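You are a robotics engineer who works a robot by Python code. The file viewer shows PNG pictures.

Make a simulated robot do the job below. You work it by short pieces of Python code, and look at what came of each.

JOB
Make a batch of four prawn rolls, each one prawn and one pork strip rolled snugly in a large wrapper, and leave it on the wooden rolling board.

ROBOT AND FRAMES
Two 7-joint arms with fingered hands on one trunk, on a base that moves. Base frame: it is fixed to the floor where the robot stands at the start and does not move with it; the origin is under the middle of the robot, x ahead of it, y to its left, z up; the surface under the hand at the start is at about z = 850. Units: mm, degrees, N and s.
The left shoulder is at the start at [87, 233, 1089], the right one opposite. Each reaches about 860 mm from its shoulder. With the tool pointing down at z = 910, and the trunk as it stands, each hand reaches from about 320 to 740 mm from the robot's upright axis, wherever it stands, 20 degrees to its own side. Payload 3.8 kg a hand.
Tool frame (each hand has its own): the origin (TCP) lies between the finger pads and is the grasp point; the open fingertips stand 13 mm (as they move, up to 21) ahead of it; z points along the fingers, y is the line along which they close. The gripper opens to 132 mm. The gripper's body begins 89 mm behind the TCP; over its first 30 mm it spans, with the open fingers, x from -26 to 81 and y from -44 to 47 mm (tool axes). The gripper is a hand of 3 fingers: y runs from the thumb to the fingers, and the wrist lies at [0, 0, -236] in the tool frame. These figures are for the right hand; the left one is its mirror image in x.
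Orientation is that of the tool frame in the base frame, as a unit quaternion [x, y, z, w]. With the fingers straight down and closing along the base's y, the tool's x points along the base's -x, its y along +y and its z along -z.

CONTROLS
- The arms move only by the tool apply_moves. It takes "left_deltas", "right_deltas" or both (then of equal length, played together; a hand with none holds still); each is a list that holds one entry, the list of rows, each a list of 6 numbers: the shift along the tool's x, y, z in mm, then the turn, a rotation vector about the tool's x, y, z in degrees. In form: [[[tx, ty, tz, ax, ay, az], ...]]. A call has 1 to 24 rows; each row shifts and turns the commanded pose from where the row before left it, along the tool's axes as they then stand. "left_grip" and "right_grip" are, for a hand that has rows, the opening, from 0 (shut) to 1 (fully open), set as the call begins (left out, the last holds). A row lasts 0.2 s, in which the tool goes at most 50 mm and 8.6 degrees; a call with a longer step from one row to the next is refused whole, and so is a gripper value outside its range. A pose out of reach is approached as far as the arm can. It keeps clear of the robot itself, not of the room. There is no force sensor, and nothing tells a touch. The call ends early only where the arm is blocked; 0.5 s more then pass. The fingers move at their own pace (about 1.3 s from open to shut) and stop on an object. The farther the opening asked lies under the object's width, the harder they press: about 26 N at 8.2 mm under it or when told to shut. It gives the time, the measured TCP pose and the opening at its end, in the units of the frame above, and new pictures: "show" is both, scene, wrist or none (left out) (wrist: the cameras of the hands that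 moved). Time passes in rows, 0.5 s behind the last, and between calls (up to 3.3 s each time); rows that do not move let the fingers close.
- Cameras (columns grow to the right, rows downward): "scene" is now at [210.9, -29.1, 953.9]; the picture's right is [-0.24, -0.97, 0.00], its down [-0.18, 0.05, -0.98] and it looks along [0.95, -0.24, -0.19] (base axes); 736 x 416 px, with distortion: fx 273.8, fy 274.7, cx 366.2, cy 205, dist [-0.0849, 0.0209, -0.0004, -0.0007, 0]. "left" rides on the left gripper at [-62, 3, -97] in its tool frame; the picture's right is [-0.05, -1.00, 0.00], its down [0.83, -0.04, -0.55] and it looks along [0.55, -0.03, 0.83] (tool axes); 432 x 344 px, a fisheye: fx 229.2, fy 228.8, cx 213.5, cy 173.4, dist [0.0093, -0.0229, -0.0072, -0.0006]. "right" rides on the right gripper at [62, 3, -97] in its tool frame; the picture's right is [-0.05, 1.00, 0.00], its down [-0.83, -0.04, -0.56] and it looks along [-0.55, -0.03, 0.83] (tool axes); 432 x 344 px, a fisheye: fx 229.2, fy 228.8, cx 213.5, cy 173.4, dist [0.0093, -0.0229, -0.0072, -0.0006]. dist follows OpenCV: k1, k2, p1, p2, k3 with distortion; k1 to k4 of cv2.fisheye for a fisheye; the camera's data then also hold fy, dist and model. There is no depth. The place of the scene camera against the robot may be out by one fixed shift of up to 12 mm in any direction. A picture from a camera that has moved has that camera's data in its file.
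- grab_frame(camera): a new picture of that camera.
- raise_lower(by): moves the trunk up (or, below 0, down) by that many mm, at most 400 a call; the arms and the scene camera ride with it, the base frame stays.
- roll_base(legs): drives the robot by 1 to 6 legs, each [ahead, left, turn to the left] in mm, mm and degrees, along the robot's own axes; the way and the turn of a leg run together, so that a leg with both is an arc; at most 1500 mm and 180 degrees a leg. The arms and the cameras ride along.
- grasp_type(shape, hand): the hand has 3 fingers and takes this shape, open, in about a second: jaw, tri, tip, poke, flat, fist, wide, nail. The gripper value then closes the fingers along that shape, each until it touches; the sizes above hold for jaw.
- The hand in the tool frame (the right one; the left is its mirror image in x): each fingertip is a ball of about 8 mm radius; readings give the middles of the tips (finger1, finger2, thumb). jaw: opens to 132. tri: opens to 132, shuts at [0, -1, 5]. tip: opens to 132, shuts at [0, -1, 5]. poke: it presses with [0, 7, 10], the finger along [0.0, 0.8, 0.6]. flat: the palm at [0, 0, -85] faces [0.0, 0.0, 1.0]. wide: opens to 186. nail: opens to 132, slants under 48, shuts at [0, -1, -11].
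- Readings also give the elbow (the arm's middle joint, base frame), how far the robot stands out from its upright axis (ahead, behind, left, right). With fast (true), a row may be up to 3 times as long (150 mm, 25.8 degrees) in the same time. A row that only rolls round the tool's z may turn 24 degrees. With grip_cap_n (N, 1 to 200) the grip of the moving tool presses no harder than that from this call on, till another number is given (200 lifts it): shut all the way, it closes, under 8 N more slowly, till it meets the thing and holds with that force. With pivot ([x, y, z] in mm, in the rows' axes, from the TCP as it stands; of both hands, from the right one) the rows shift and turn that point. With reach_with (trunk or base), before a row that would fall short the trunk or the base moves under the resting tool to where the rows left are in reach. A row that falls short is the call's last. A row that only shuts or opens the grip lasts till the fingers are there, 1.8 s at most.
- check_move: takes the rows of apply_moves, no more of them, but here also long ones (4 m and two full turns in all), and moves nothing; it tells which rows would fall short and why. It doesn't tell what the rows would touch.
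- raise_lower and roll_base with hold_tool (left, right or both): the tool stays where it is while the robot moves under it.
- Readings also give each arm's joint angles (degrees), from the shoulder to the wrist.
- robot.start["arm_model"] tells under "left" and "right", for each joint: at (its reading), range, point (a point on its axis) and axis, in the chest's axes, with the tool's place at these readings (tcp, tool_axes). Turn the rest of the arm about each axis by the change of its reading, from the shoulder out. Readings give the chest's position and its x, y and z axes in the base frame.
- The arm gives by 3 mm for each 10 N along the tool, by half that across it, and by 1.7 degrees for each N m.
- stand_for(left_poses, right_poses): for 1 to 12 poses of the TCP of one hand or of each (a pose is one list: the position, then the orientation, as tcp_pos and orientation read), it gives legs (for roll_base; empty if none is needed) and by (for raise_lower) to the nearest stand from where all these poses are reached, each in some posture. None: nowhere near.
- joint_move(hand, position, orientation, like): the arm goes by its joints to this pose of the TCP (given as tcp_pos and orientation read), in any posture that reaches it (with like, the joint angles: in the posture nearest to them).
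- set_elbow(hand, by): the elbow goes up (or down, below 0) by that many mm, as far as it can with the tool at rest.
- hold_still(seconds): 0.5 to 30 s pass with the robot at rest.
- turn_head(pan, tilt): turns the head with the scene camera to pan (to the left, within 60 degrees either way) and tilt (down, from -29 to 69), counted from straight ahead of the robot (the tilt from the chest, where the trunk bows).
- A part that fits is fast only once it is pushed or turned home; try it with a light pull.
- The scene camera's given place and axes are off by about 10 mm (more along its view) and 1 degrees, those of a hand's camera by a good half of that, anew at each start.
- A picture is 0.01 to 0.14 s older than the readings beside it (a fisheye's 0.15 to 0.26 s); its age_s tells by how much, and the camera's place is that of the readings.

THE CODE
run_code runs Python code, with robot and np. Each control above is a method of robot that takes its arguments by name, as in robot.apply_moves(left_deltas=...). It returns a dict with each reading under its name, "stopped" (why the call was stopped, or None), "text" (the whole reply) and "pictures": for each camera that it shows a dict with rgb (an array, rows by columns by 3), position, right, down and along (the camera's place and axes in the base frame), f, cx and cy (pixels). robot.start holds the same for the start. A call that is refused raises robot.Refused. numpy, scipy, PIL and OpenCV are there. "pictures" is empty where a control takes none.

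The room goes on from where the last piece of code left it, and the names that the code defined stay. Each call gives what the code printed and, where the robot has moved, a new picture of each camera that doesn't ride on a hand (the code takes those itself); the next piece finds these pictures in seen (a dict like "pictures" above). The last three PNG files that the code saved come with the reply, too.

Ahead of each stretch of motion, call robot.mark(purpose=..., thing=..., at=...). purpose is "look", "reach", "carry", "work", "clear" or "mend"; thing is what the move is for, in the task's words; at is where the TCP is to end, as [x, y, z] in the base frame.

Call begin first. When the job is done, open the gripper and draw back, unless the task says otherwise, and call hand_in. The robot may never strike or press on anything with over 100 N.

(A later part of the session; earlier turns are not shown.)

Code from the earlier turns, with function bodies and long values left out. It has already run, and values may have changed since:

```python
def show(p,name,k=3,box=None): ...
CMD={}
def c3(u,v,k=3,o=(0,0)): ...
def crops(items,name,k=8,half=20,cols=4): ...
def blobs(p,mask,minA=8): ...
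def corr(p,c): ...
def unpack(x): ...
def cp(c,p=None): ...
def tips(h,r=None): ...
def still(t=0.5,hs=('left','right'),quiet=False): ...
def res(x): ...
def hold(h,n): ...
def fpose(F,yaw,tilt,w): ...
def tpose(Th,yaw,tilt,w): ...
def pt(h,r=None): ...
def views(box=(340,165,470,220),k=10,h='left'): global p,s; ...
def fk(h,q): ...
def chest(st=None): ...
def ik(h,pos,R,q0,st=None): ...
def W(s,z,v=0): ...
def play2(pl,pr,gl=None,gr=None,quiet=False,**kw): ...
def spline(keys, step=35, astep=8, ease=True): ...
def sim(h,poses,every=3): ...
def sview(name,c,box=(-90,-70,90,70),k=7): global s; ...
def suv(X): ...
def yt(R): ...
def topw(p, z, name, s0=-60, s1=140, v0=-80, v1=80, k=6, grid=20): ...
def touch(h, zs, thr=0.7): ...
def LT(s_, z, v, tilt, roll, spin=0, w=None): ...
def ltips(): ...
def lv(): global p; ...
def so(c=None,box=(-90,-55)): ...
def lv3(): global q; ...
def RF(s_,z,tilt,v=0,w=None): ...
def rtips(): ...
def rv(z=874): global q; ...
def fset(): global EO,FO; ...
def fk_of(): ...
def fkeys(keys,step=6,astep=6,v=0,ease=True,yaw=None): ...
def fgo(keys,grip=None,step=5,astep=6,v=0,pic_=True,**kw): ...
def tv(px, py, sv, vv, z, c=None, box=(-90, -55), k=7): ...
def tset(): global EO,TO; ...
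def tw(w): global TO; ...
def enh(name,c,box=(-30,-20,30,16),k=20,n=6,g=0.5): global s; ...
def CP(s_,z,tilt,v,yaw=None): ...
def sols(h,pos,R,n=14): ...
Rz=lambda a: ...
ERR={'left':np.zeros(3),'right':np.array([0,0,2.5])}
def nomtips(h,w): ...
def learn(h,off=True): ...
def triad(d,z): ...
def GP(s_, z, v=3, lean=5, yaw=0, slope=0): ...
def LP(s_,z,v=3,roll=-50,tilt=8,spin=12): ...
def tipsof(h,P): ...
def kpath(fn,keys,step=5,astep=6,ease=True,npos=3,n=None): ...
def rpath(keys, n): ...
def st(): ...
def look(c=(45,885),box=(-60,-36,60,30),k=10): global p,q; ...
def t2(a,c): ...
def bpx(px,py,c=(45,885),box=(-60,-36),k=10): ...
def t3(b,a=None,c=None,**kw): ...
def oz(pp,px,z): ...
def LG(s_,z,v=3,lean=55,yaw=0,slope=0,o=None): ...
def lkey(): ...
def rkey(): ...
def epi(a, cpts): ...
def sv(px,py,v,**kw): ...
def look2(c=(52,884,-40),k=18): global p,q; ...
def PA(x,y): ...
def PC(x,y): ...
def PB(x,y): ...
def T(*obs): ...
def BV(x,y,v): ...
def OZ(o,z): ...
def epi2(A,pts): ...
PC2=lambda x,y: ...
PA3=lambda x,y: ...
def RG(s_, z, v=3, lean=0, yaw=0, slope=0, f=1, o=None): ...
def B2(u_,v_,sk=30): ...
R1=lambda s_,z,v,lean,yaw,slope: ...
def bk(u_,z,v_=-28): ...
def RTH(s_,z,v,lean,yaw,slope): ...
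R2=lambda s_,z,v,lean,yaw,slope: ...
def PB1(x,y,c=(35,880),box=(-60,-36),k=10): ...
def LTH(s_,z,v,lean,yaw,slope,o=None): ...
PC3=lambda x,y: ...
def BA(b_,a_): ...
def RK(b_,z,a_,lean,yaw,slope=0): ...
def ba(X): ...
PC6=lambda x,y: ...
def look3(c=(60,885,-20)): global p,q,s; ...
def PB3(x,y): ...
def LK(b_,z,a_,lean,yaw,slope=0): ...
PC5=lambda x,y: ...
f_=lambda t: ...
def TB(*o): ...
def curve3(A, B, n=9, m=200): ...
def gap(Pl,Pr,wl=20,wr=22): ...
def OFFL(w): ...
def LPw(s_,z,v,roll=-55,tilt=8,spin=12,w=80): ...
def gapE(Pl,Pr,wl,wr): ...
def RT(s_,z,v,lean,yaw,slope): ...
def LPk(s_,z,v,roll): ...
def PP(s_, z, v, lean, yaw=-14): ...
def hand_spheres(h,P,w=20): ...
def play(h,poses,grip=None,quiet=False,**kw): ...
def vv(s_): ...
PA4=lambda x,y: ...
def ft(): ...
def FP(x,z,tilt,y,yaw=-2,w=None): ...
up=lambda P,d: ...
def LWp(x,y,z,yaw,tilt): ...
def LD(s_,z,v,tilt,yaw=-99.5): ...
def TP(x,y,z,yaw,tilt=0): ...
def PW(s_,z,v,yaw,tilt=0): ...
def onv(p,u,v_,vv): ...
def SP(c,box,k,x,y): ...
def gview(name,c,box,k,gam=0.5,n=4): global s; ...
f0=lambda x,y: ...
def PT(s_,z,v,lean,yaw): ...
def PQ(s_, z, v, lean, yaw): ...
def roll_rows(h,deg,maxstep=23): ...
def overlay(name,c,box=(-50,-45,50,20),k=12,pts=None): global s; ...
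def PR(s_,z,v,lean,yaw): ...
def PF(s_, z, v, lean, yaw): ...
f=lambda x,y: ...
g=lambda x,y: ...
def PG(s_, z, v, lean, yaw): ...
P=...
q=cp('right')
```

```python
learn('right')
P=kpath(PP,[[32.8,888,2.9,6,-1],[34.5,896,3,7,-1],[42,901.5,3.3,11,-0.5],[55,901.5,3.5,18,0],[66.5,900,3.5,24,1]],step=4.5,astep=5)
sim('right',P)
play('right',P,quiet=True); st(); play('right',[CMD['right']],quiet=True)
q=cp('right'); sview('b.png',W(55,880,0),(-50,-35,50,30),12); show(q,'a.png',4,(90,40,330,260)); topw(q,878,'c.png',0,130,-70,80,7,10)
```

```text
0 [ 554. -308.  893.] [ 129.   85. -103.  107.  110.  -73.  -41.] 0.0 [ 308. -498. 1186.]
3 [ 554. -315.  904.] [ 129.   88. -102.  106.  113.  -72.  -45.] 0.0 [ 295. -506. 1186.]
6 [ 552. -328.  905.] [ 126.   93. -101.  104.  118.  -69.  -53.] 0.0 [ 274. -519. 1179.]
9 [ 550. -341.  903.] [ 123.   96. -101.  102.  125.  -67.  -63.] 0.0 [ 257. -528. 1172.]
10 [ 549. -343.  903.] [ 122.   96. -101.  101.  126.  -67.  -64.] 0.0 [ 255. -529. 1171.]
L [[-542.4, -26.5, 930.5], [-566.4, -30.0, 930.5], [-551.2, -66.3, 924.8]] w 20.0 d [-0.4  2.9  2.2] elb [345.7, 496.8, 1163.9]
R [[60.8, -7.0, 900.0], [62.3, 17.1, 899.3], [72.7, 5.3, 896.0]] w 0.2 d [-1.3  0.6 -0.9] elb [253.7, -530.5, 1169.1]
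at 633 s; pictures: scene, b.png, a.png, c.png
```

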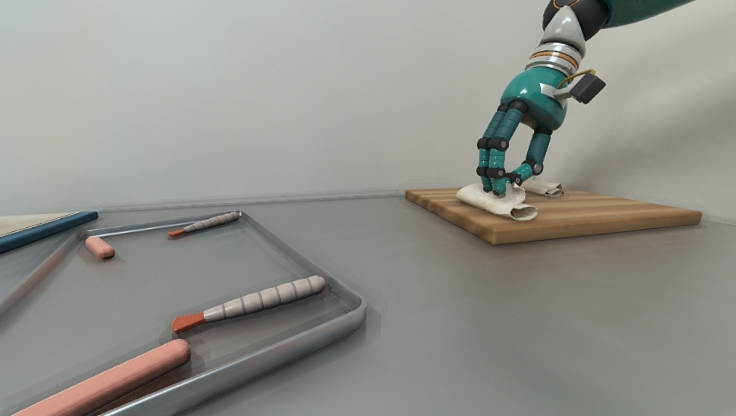

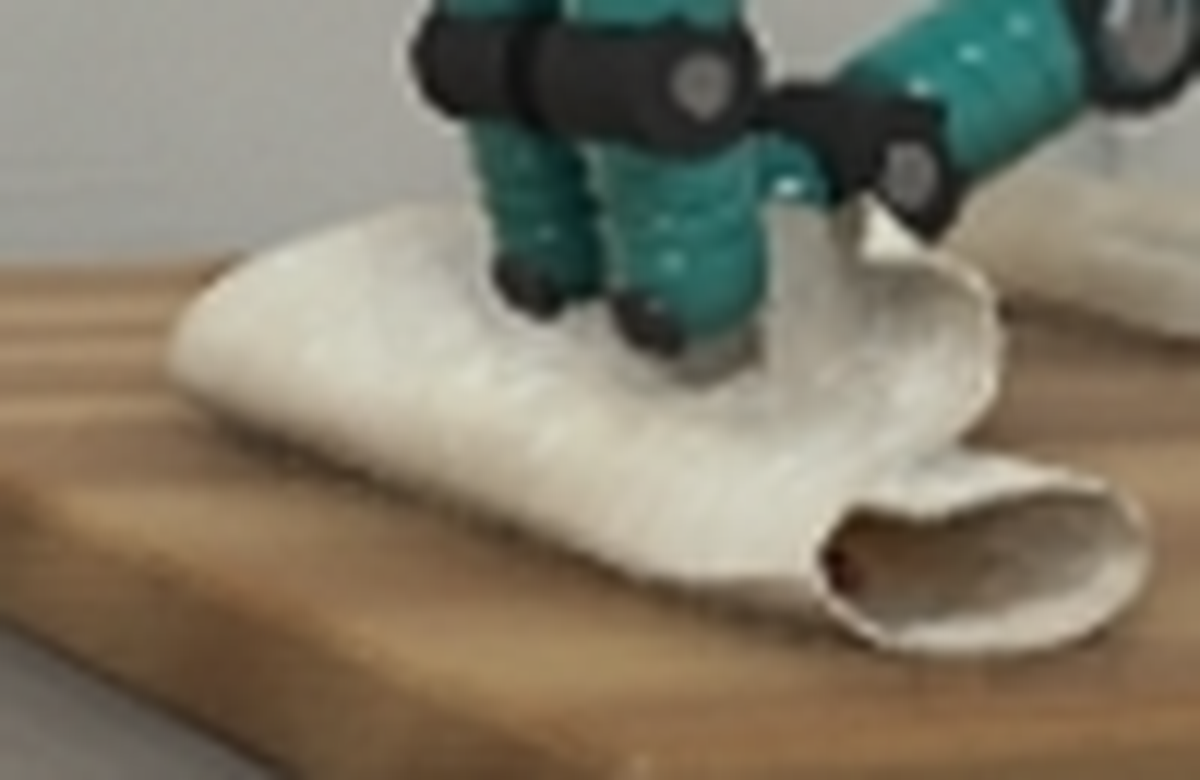

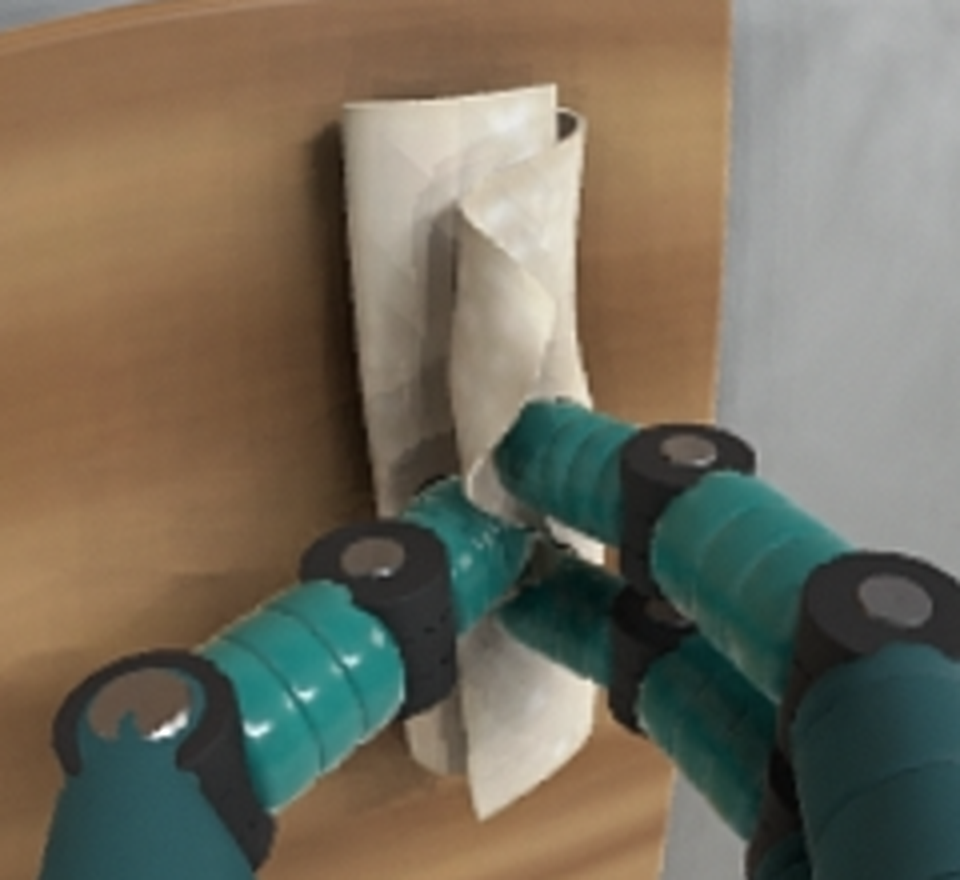

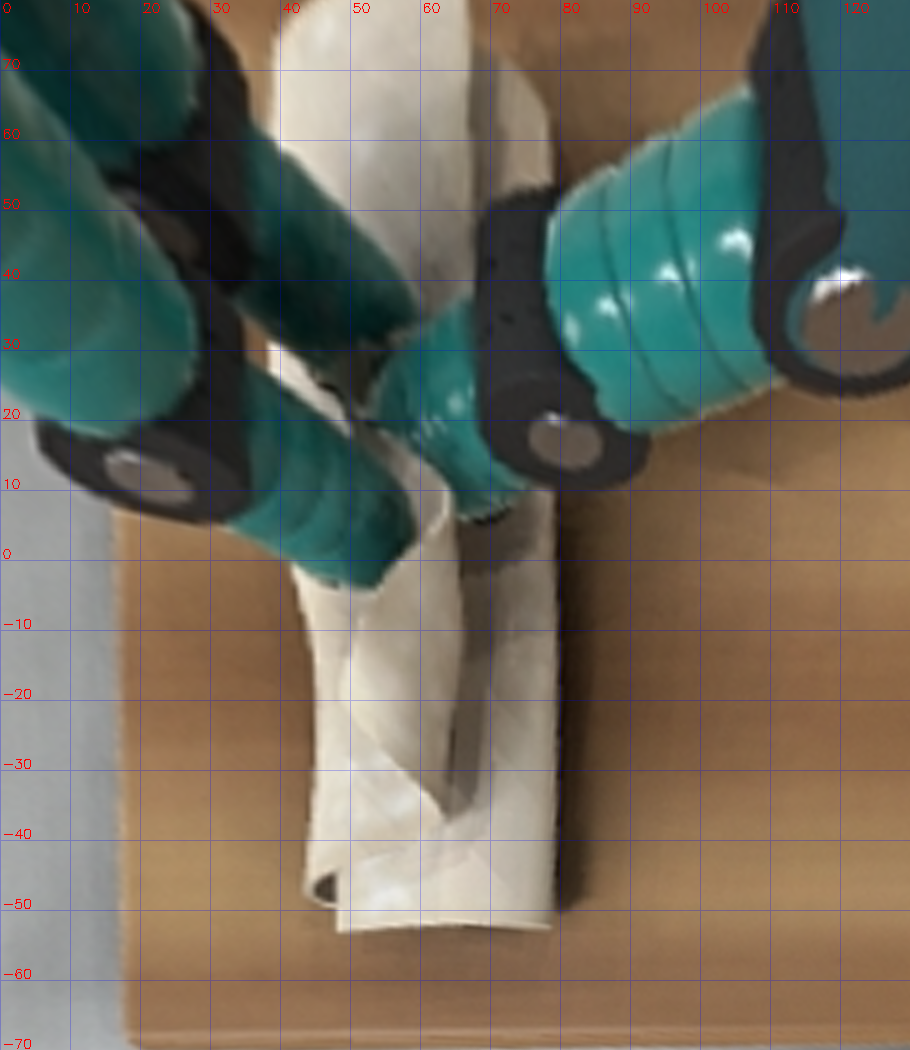

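```python
learn('right',False)
P=kpath(PP,[[67.1,897.8,5.2,24,1],[74,896.5,5,20,1],[82,892.5,5,14,1]],n=3)
play('right',P,grip=14/132,grip_cap_n=200,quiet=True); st(); play('right',[CMD['right']],quiet=True)
q=cp('right'); sview('b.png',W(60,880,0),(-50,-35,50,30),12); topw(q,880,'c.png',0,130,-70,80,7,10)
```

```text
L [[-542.2, -26.4, 930.6], [-566.2, -30.0, 930.6], [-551.0, -66.3, 924.9]] w 20.0 d [-0.4  3.1  2.1] elb [345.7, 496.8, 1163.9]
R [[68.5, -5.8, 895.4], [66.7, 18.4, 894.9], [97.4, 7.5, 889.4]] w 15.3 d [-3.1  1.1 -0.4] elb [267.6, -522.5, 1175.4]
at 634 s; pictures: scene, b.png, c.png
```

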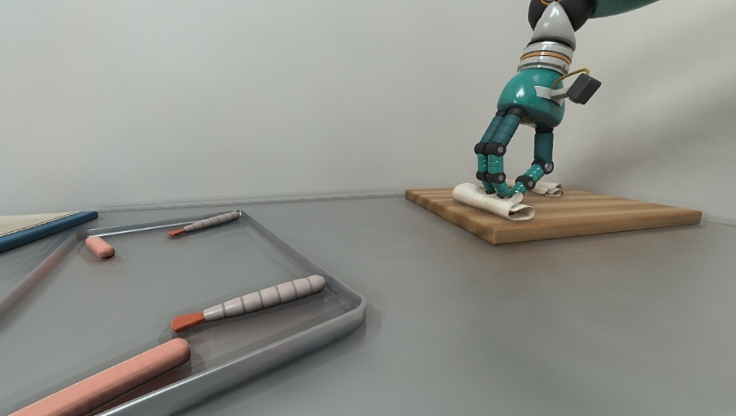

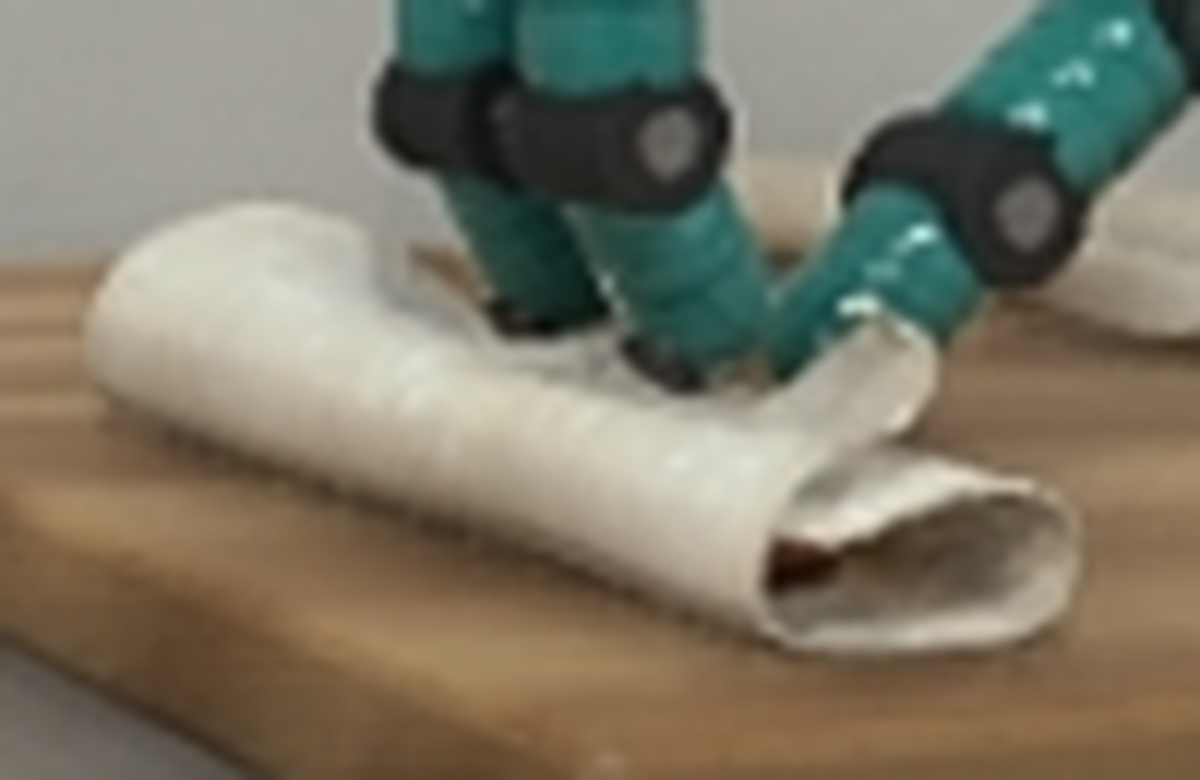

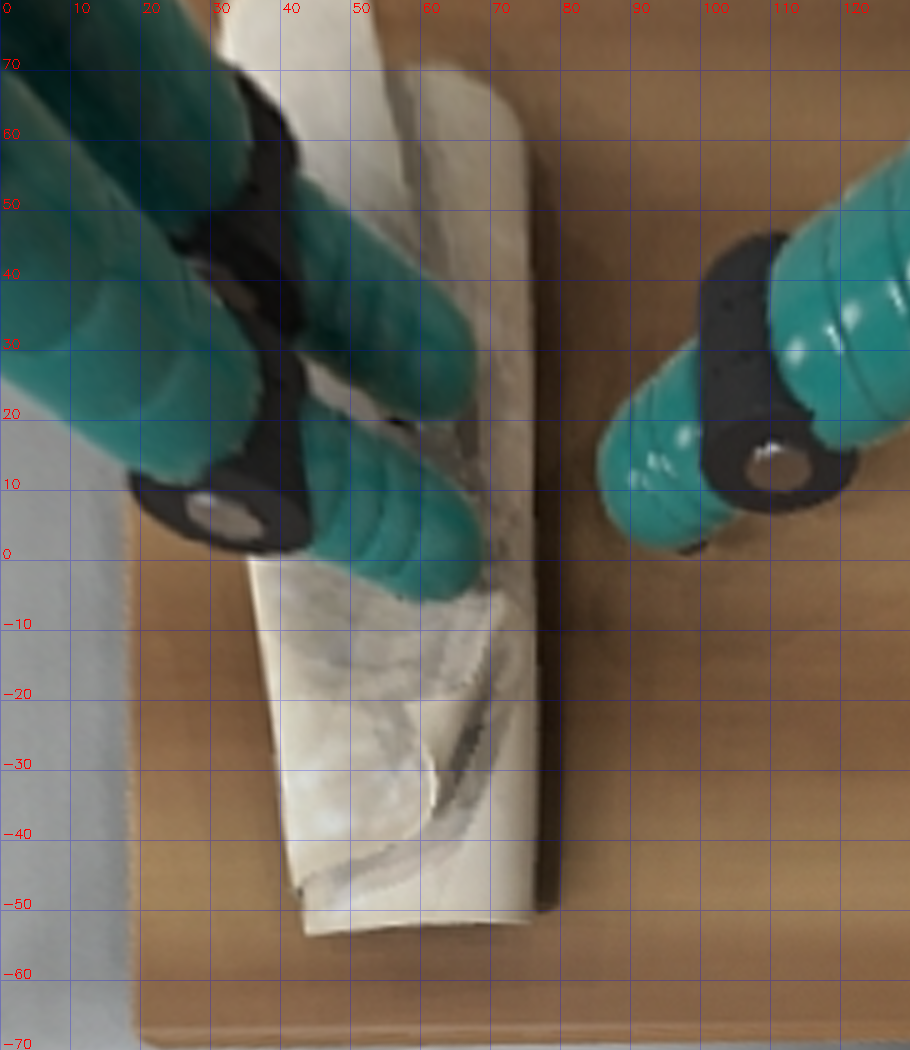

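```python
learn('right')
robot.mark(purpose="mend",thing="wrapper tail",at=W(-12,895,5).tolist())
P=kpath(PP,[[82.5,892.3,6.8,14,1],[86,902,6.8,10,1],[90,912,6.5,5,0]],step=7,astep=6)
play('right',P,grip=21/132,quiet=True); play('right',[CMD['right']],quiet=True); st()
q=cp('right'); sview('b.png',W(45,880,0),(-50,-35,50,30),12); topw(q,878,'c.png',-20,110,-70,80,7,10)
```

```text
L [[-542.3, -26.5, 930.5], [-566.3, -30.0, 930.5], [-551.1, -66.3, 924.8]] w 20.0 d [-0.4  3.   2.2] elb [345.7, 496.8, 1163.9]
R [[68.1, -5.7, 913.7], [68.8, 18.3, 913.8], [105.7, 5.8, 911.6]] w 21.7 d [-1.9 -2.5 -1. ] elb [276.6, -516.5, 1187.6]
at 636 s; pictures: scene, b.png, c.png
```

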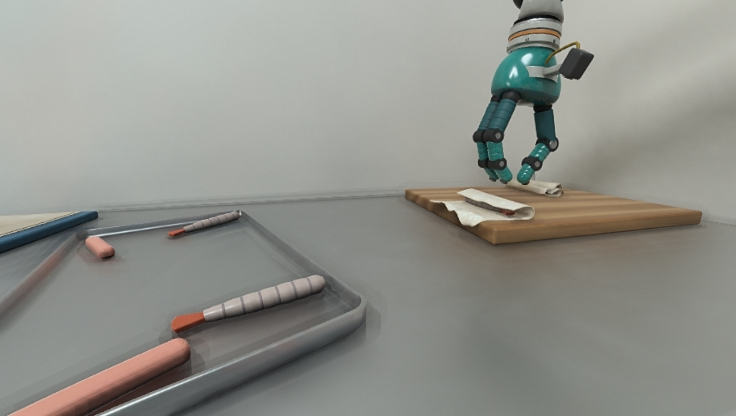

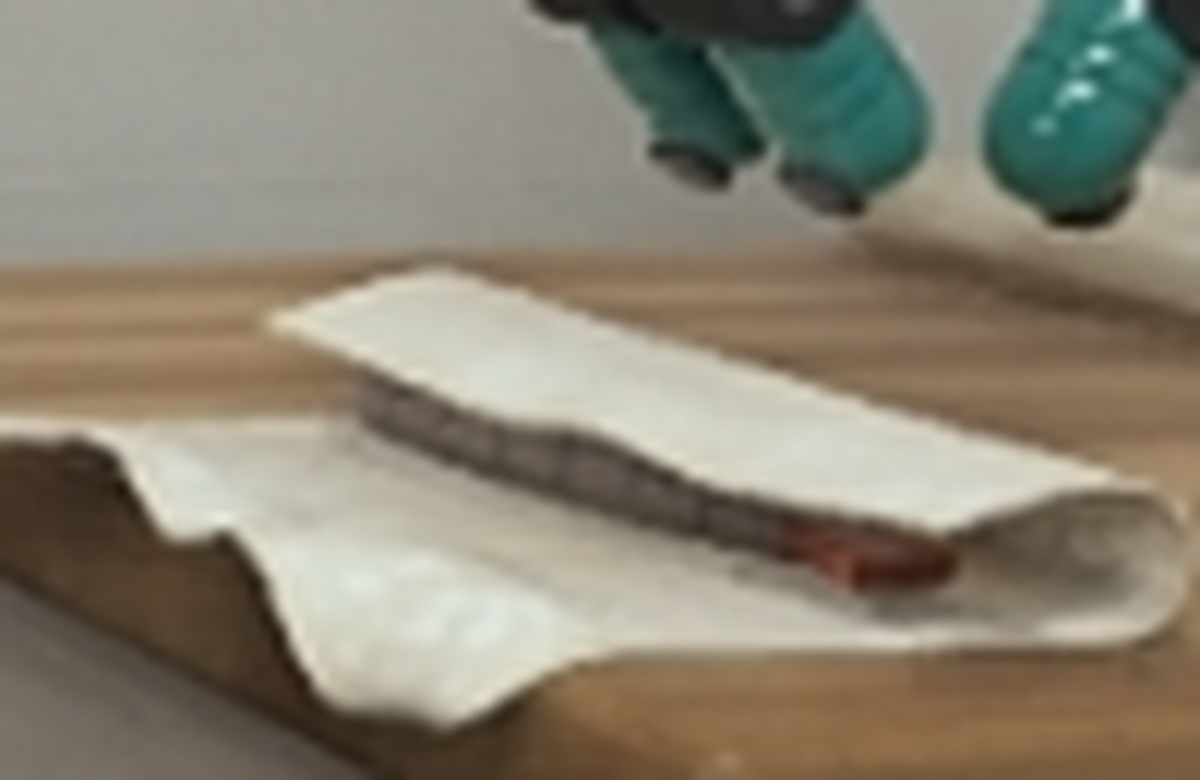

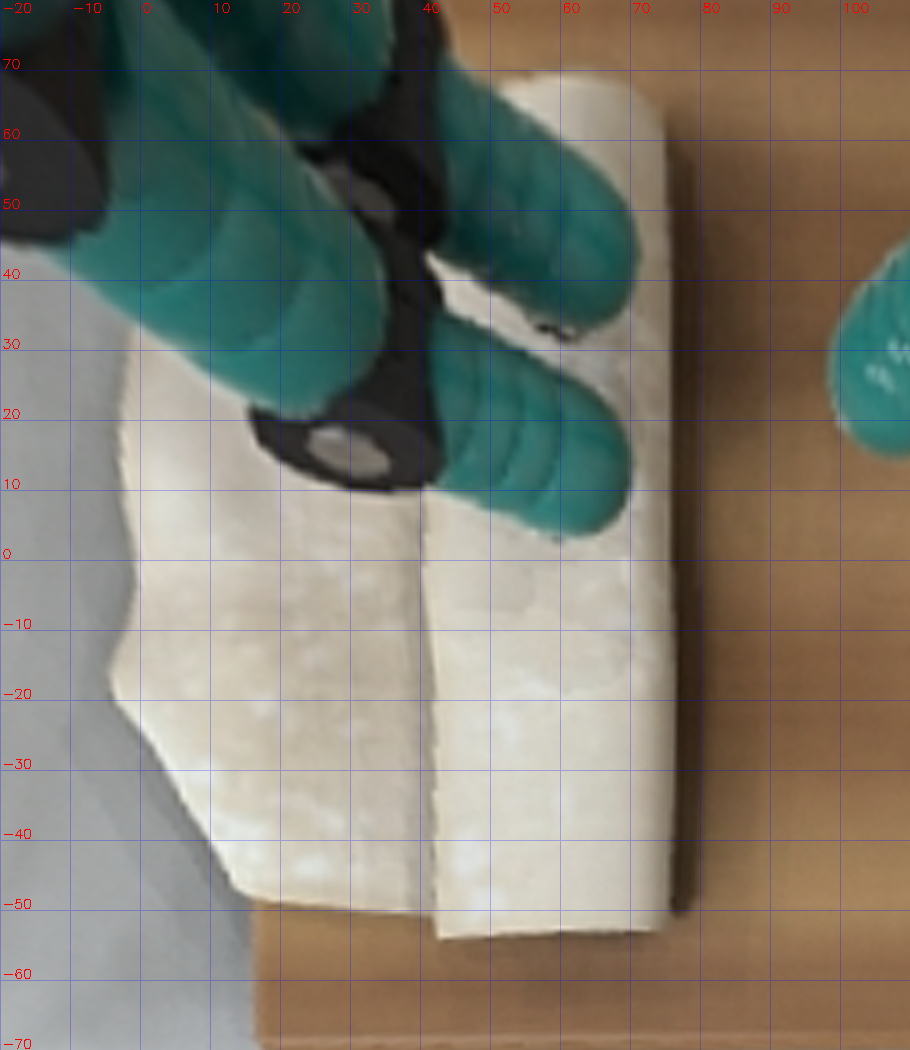

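```python
f=lambda x,y: SP(W(45,880,0),(-50,-35),12,x,y)
print('fan',onv(*f(905,572),-41),'fan corners',onv(*f(855,575),-41),onv(*f(955,562),-41),'head',onv(*f(395,400),42),'mid',onv(*f(700,515),-8))
learn('right')
P=kpath(PP,[[87,912.7,6,5,0],[50,917,6,-6,-0.5],[10,911,6,-20,-1],[-14,893,6,-31,-1]],step=16,astep=7)
play('right',P,quiet=True); play('right',[CMD['right']],quiet=True); learn('right'); st()
q=cp('right'); sview('b.png',W(20,875,0),(-50,-35,50,30),12); show(q,'a.png',4,(90,40,330,260)); topw(q,870,'c.png',-40,100,-60,70,7,10)
```

```text
fan [ 50.  -41.  874.9] fan corners [ 44.3 -41.  874.9] [ 55.6 -41.  875.6] head [ 45.3  42.  876.2] mid [ 51.3  -8.  873.1]
L [[-542.3, -26.4, 930.5], [-566.3, -29.9, 930.5], [-551.2, -66.2, 924.8]] w 20.0 d [-0.5  3.   2.2] elb [345.7, 496.8, 1163.9]
R [[-29.1, -6.1, 881.7], [-28.1, 17.9, 882.2], [2.8, 4.8, 902.0]] w 21.7 d [-1.2 -1.  -0.3] elb [414.0, -365.0, 1205.3]
at 638 s; pictures: scene, b.png, a.png, c.png
```

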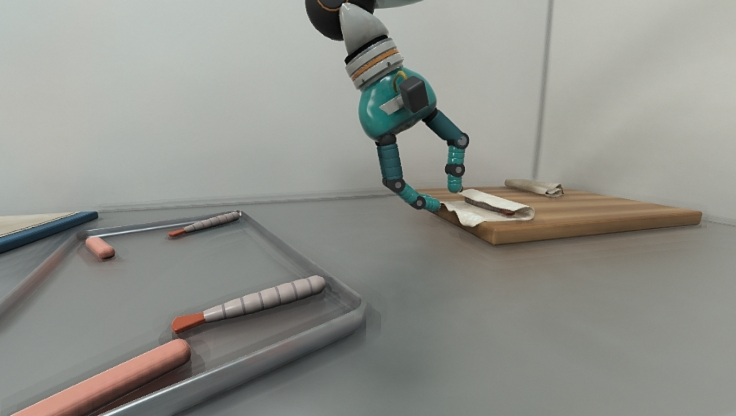

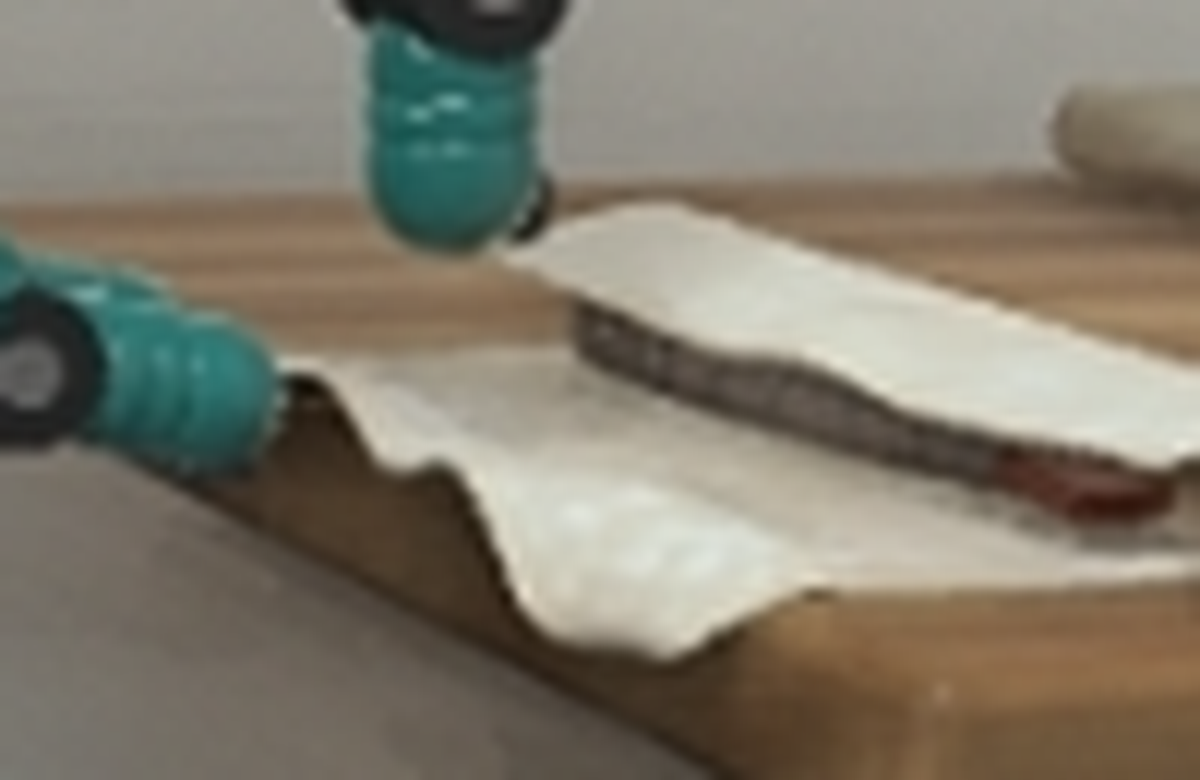

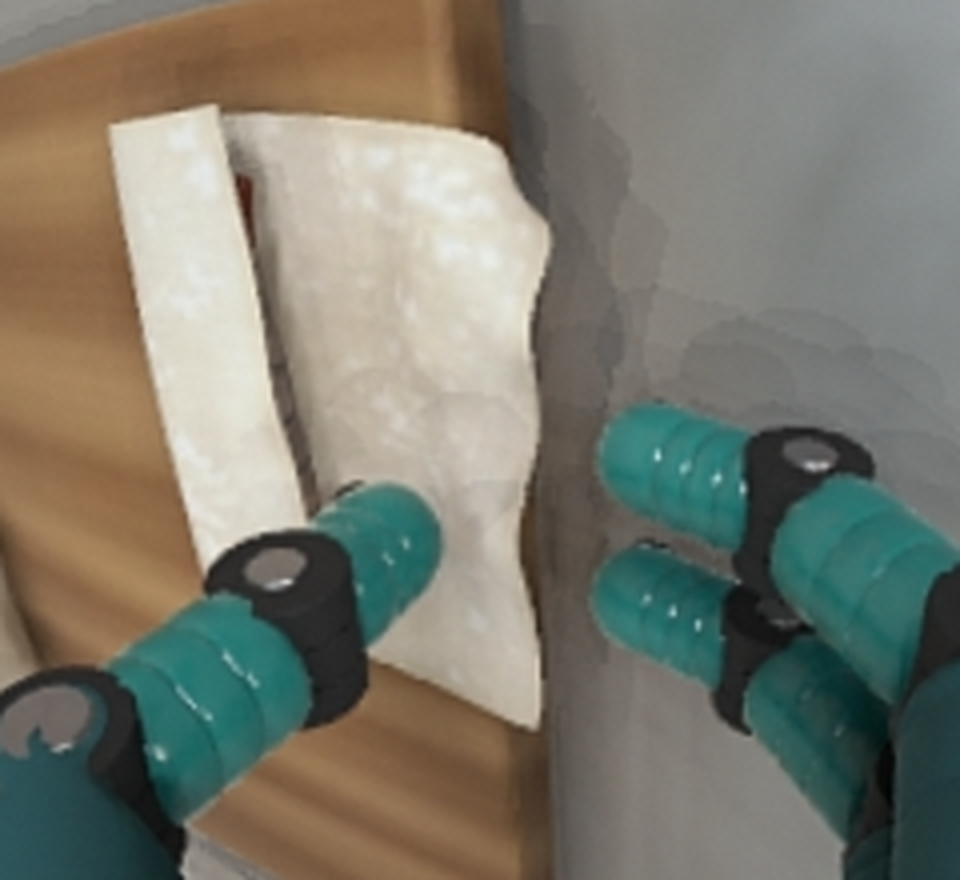

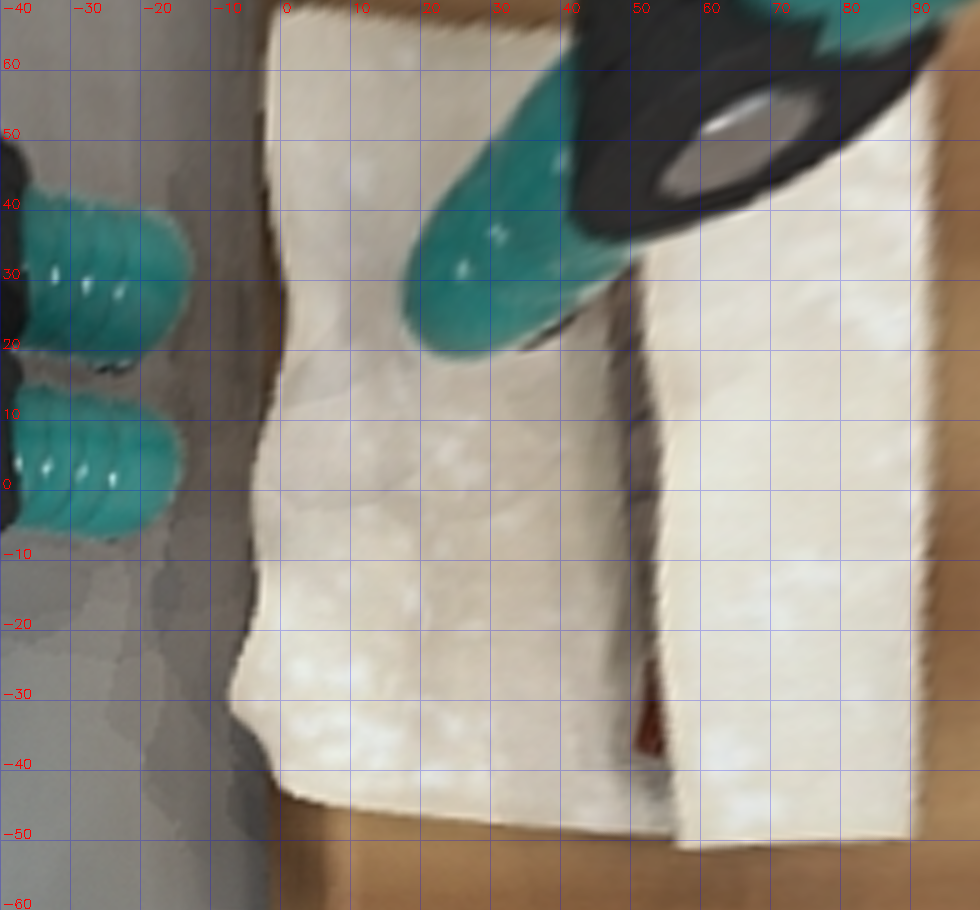

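```python
robot.mark(purpose="mend",thing="wrapper tail",at=W(7,882,6).tolist())
P=kpath(PG,[[-28.6,882,5.9,-31,-1],[-23,868,6,-32,-1],[-16,863,6,-32,-1],[-8,863,6,-32,-1],[-7.5,866,6,-31,-1],[-8.5,869.3,6,-30,-1]],step=5,astep=7)
play('right',P,quiet=True); st(); sview('c.png',W(20,875,0),(-50,-35,50,30),12)
play('right',[CMD['right']]*4,grip=0,grip_cap_n=5,quiet=True); st()
q=cp('right'); sview('b.png',W(20,875,0),(-50,-35,50,30),12); show(q,'a.png',4,(90,40,330,260))
```

```text
L [[-542.3, -26.5, 930.6], [-566.3, -30.0, 930.6], [-551.1, -66.3, 924.9]] w 20.0 d [-0.4  3.   2.1] elb [345.7, 496.8, 1163.9]
R [[-8.9, -4.1, 871.4], [-7.8, 19.9, 871.8], [23.4, 6.7, 891.3]] w 21.7 d [-2.9 -0.5 -2.6] elb [408.1, -385.8, 1197.7]
L [[-542.6, -26.5, 930.4], [-566.6, -30.1, 930.4], [-551.4, -66.4, 924.7]] w 20.0 d [-0.4  2.7  2.3] elb [345.7, 496.8, 1163.9]
R [[0.1, -5.9, 876.4], [0.3, 19.0, 877.0], [10.1, 6.1, 882.9]] w 0.0 d [-2.2 -2.7 -2.6] elb [410.3, -384.0, 1200.2]
at 643 s; pictures: scene, c.png, b.png, a.png
```

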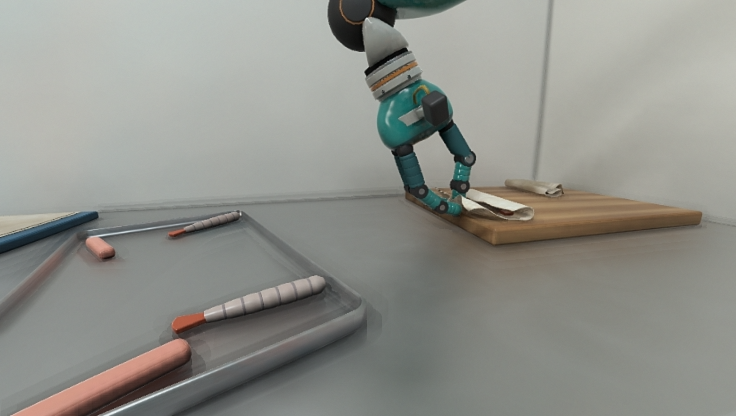

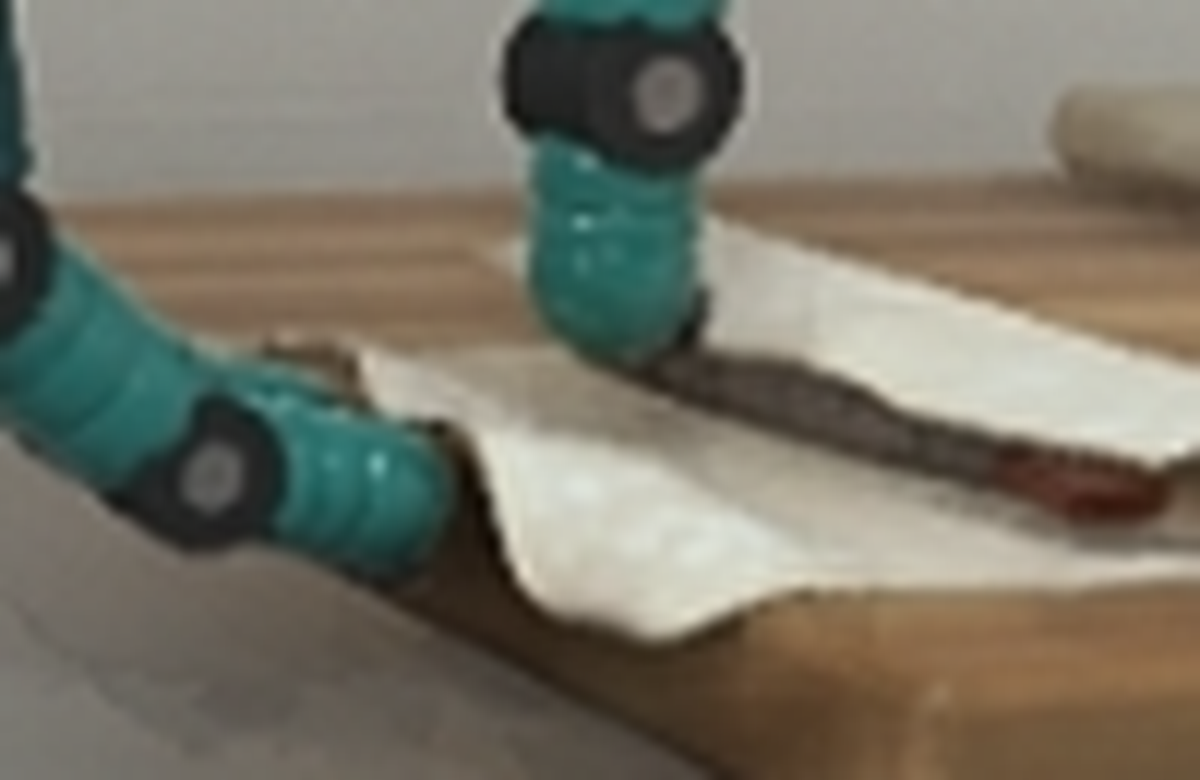

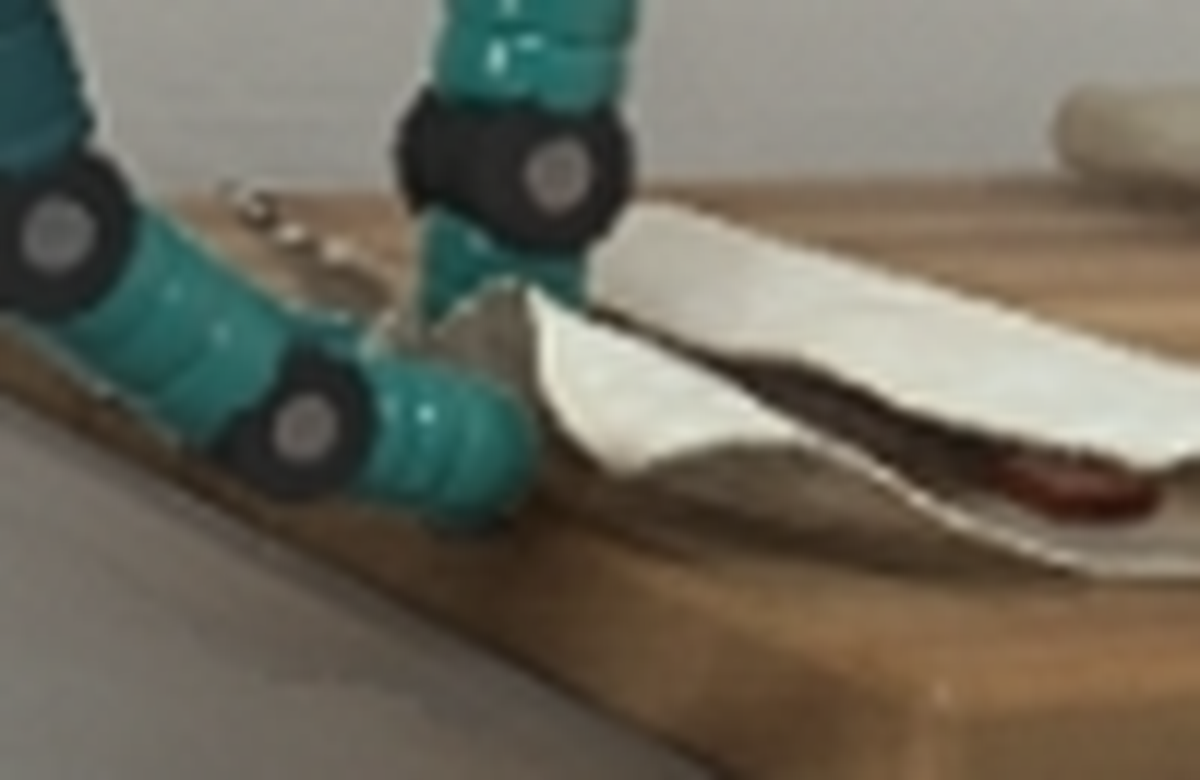

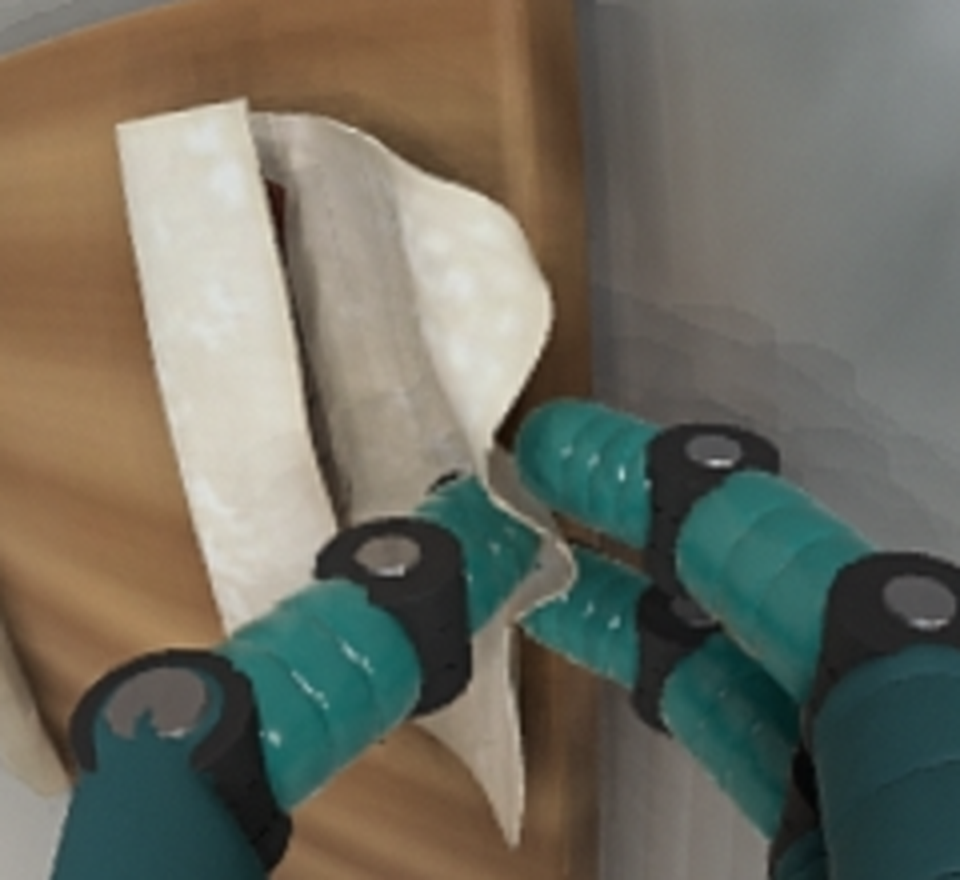

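```python
learn('right')
robot.mark(purpose="work",thing="wrapper tail",at=W(42,892,5).tolist())
P=kpath(PT,[[10.1,882.9,6.1,-30,-1],[14,891.5,6,-26,-1],[23,897,5.7,-14,-0.5],[33,897,5.3,-1,0],[37.5,892,5,3,0],[39.5,888.3,5,5,0],[47.5,887.8,5,6,0]],step=4,astep=5)
play('right',P,quiet=True); st(); play('right',[CMD['right']],quiet=True)
q=cp('right'); sview('b.png',W(50,880,0),(-50,-35,50,30),12); show(q,'a.png',4,(90,40,330,260)); topw(q,878,'c.png',-10,120,-70,80,7,10)
```

```text
L [[-542.6, -26.7, 930.4], [-566.6, -30.2, 930.4], [-551.4, -66.5, 924.7]] w 20.0 d [-0.2  2.7  2.3] elb [342.8, 498.3, 1161.8]
R [[36.4, -6.5, 889.1], [37.5, 18.3, 889.0], [47.8, 6.2, 888.4]] w 0.0 d [-2.7 -2.  -3.3] elb [301.1, -504.3, 1181.7]
at 646 s; pictures: scene, b.png, a.png, c.png
```

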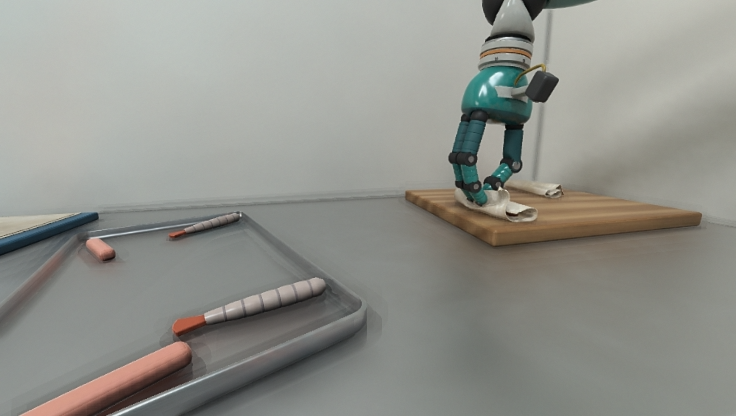

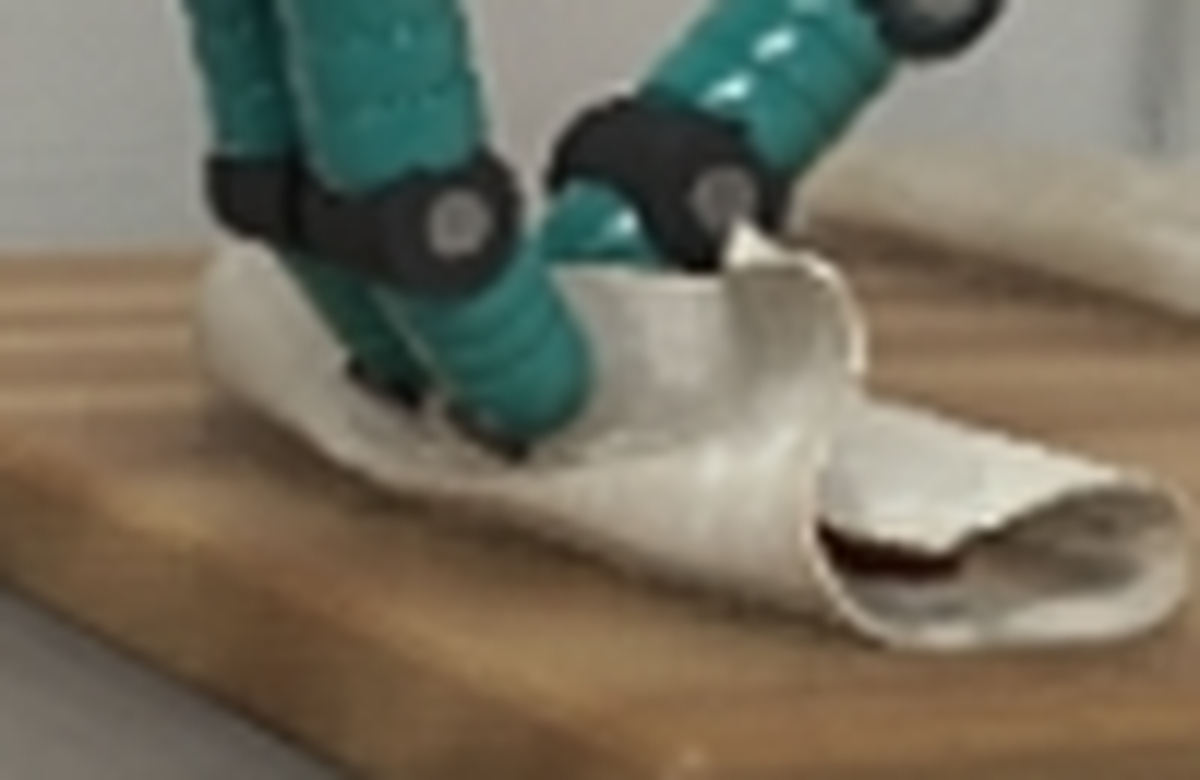

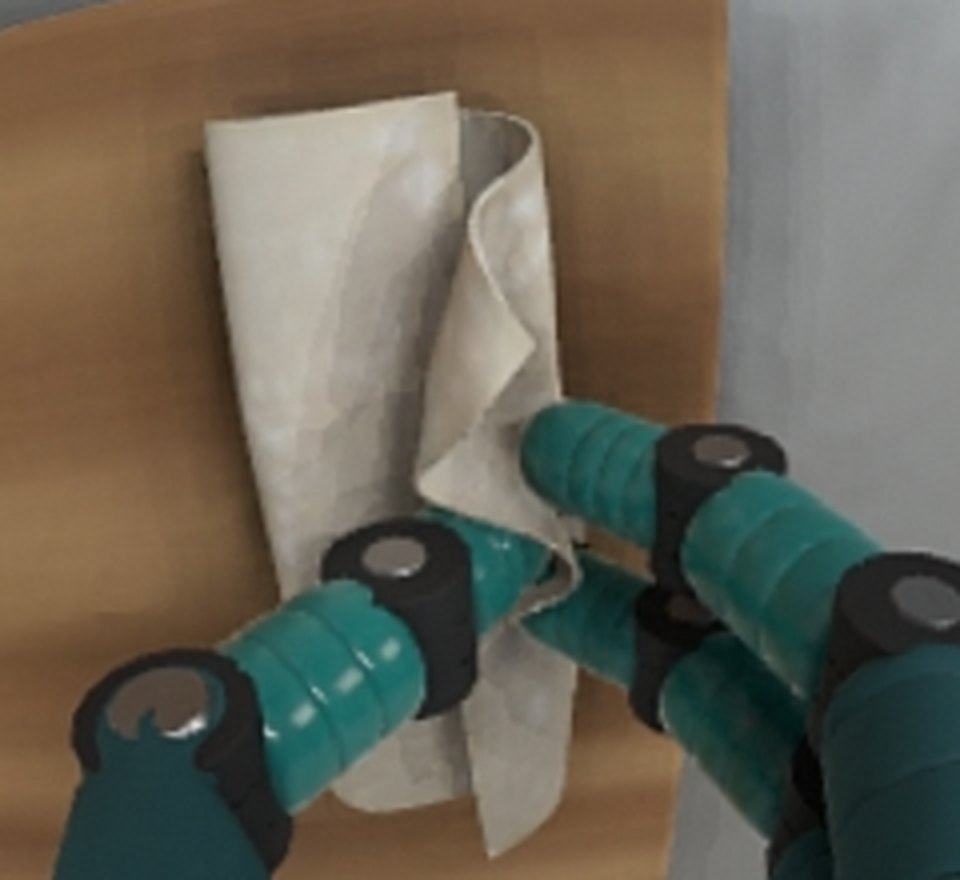

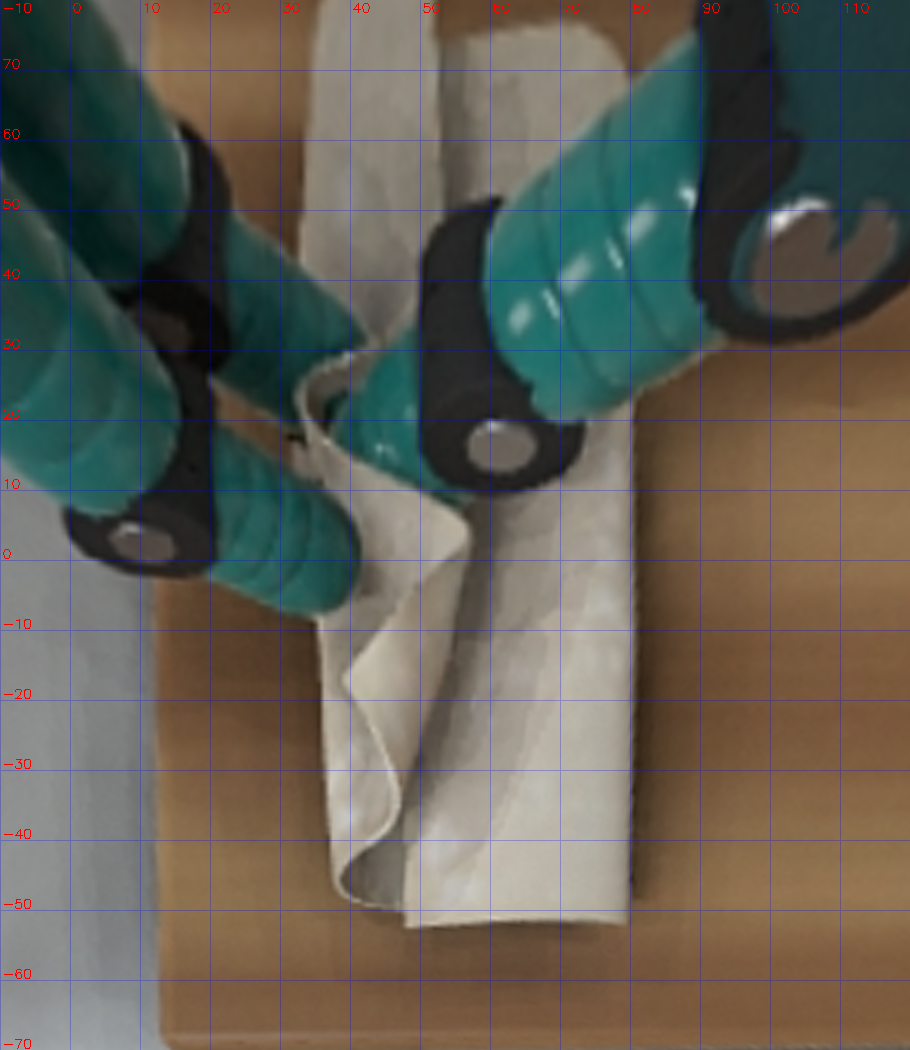

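```python
learn('right'); ERR['right'][2]+=0.5
P=kpath(PT,[[47.8,888,6.2,6,0],[51.5,887.6,6,6,0]],n=2)
play('right',P,quiet=True); q=cp('right'); topw(q,878,'a.png',-10,120,-70,80,7,10)
P=kpath(PP,[[46,888.2,6,6,0],[47.5,896,6,7,0],[55,901.5,5.7,11,0],[68,901.5,5.3,18,0.5],[79,899,5,25,1]],step=4.5,astep=5)
sim('right',P)
play('right',P,quiet=True); st(); play('right',[CMD['right']],quiet=True)
q=cp('right'); sview('b.png',W(65,880,0),(-50,-35,50,30),12); topw(q,878,'c.png',0,130,-70,80,7,10)
```

```text
0 [ 552. -324.  892.] [ 126.   88. -100.  106.  109.  -74.  -44.] 0.0 [ 299. -505. 1181.]
3 [ 551. -330.  902.] [ 126.   90. -100.  105.  112.  -73.  -48.] 0.0 [ 286. -513. 1180.]
6 [ 548. -343.  903.] [123.  94. -99. 103. 118. -70. -56.] 0.0 [ 266. -524. 1175.]
9 [ 546. -356.  901.] [120.  98. -99. 100. 126. -68. -66.] 0.0 [ 249. -532. 1169.]
10 [ 546. -358.  900.] [119.  98. -99. 100. 127. -67. -68.] 0.0 [ 247. -533. 1167.]
L [[-542.4, -26.5, 930.5], [-566.4, -30.0, 930.5], [-551.2, -66.3, 924.8]] w 20.0 d [-0.4  2.9  2.2] elb [342.8, 498.3, 1161.8]
R [[73.4, -7.4, 898.9], [74.1, 17.5, 898.3], [83.9, 5.5, 894.5]] w 0.0 d [-2.5 -0.1 -1.1] elb [247.0, -533.4, 1163.3]
at 655 s; pictures: scene, a.png, b.png, c.png
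```

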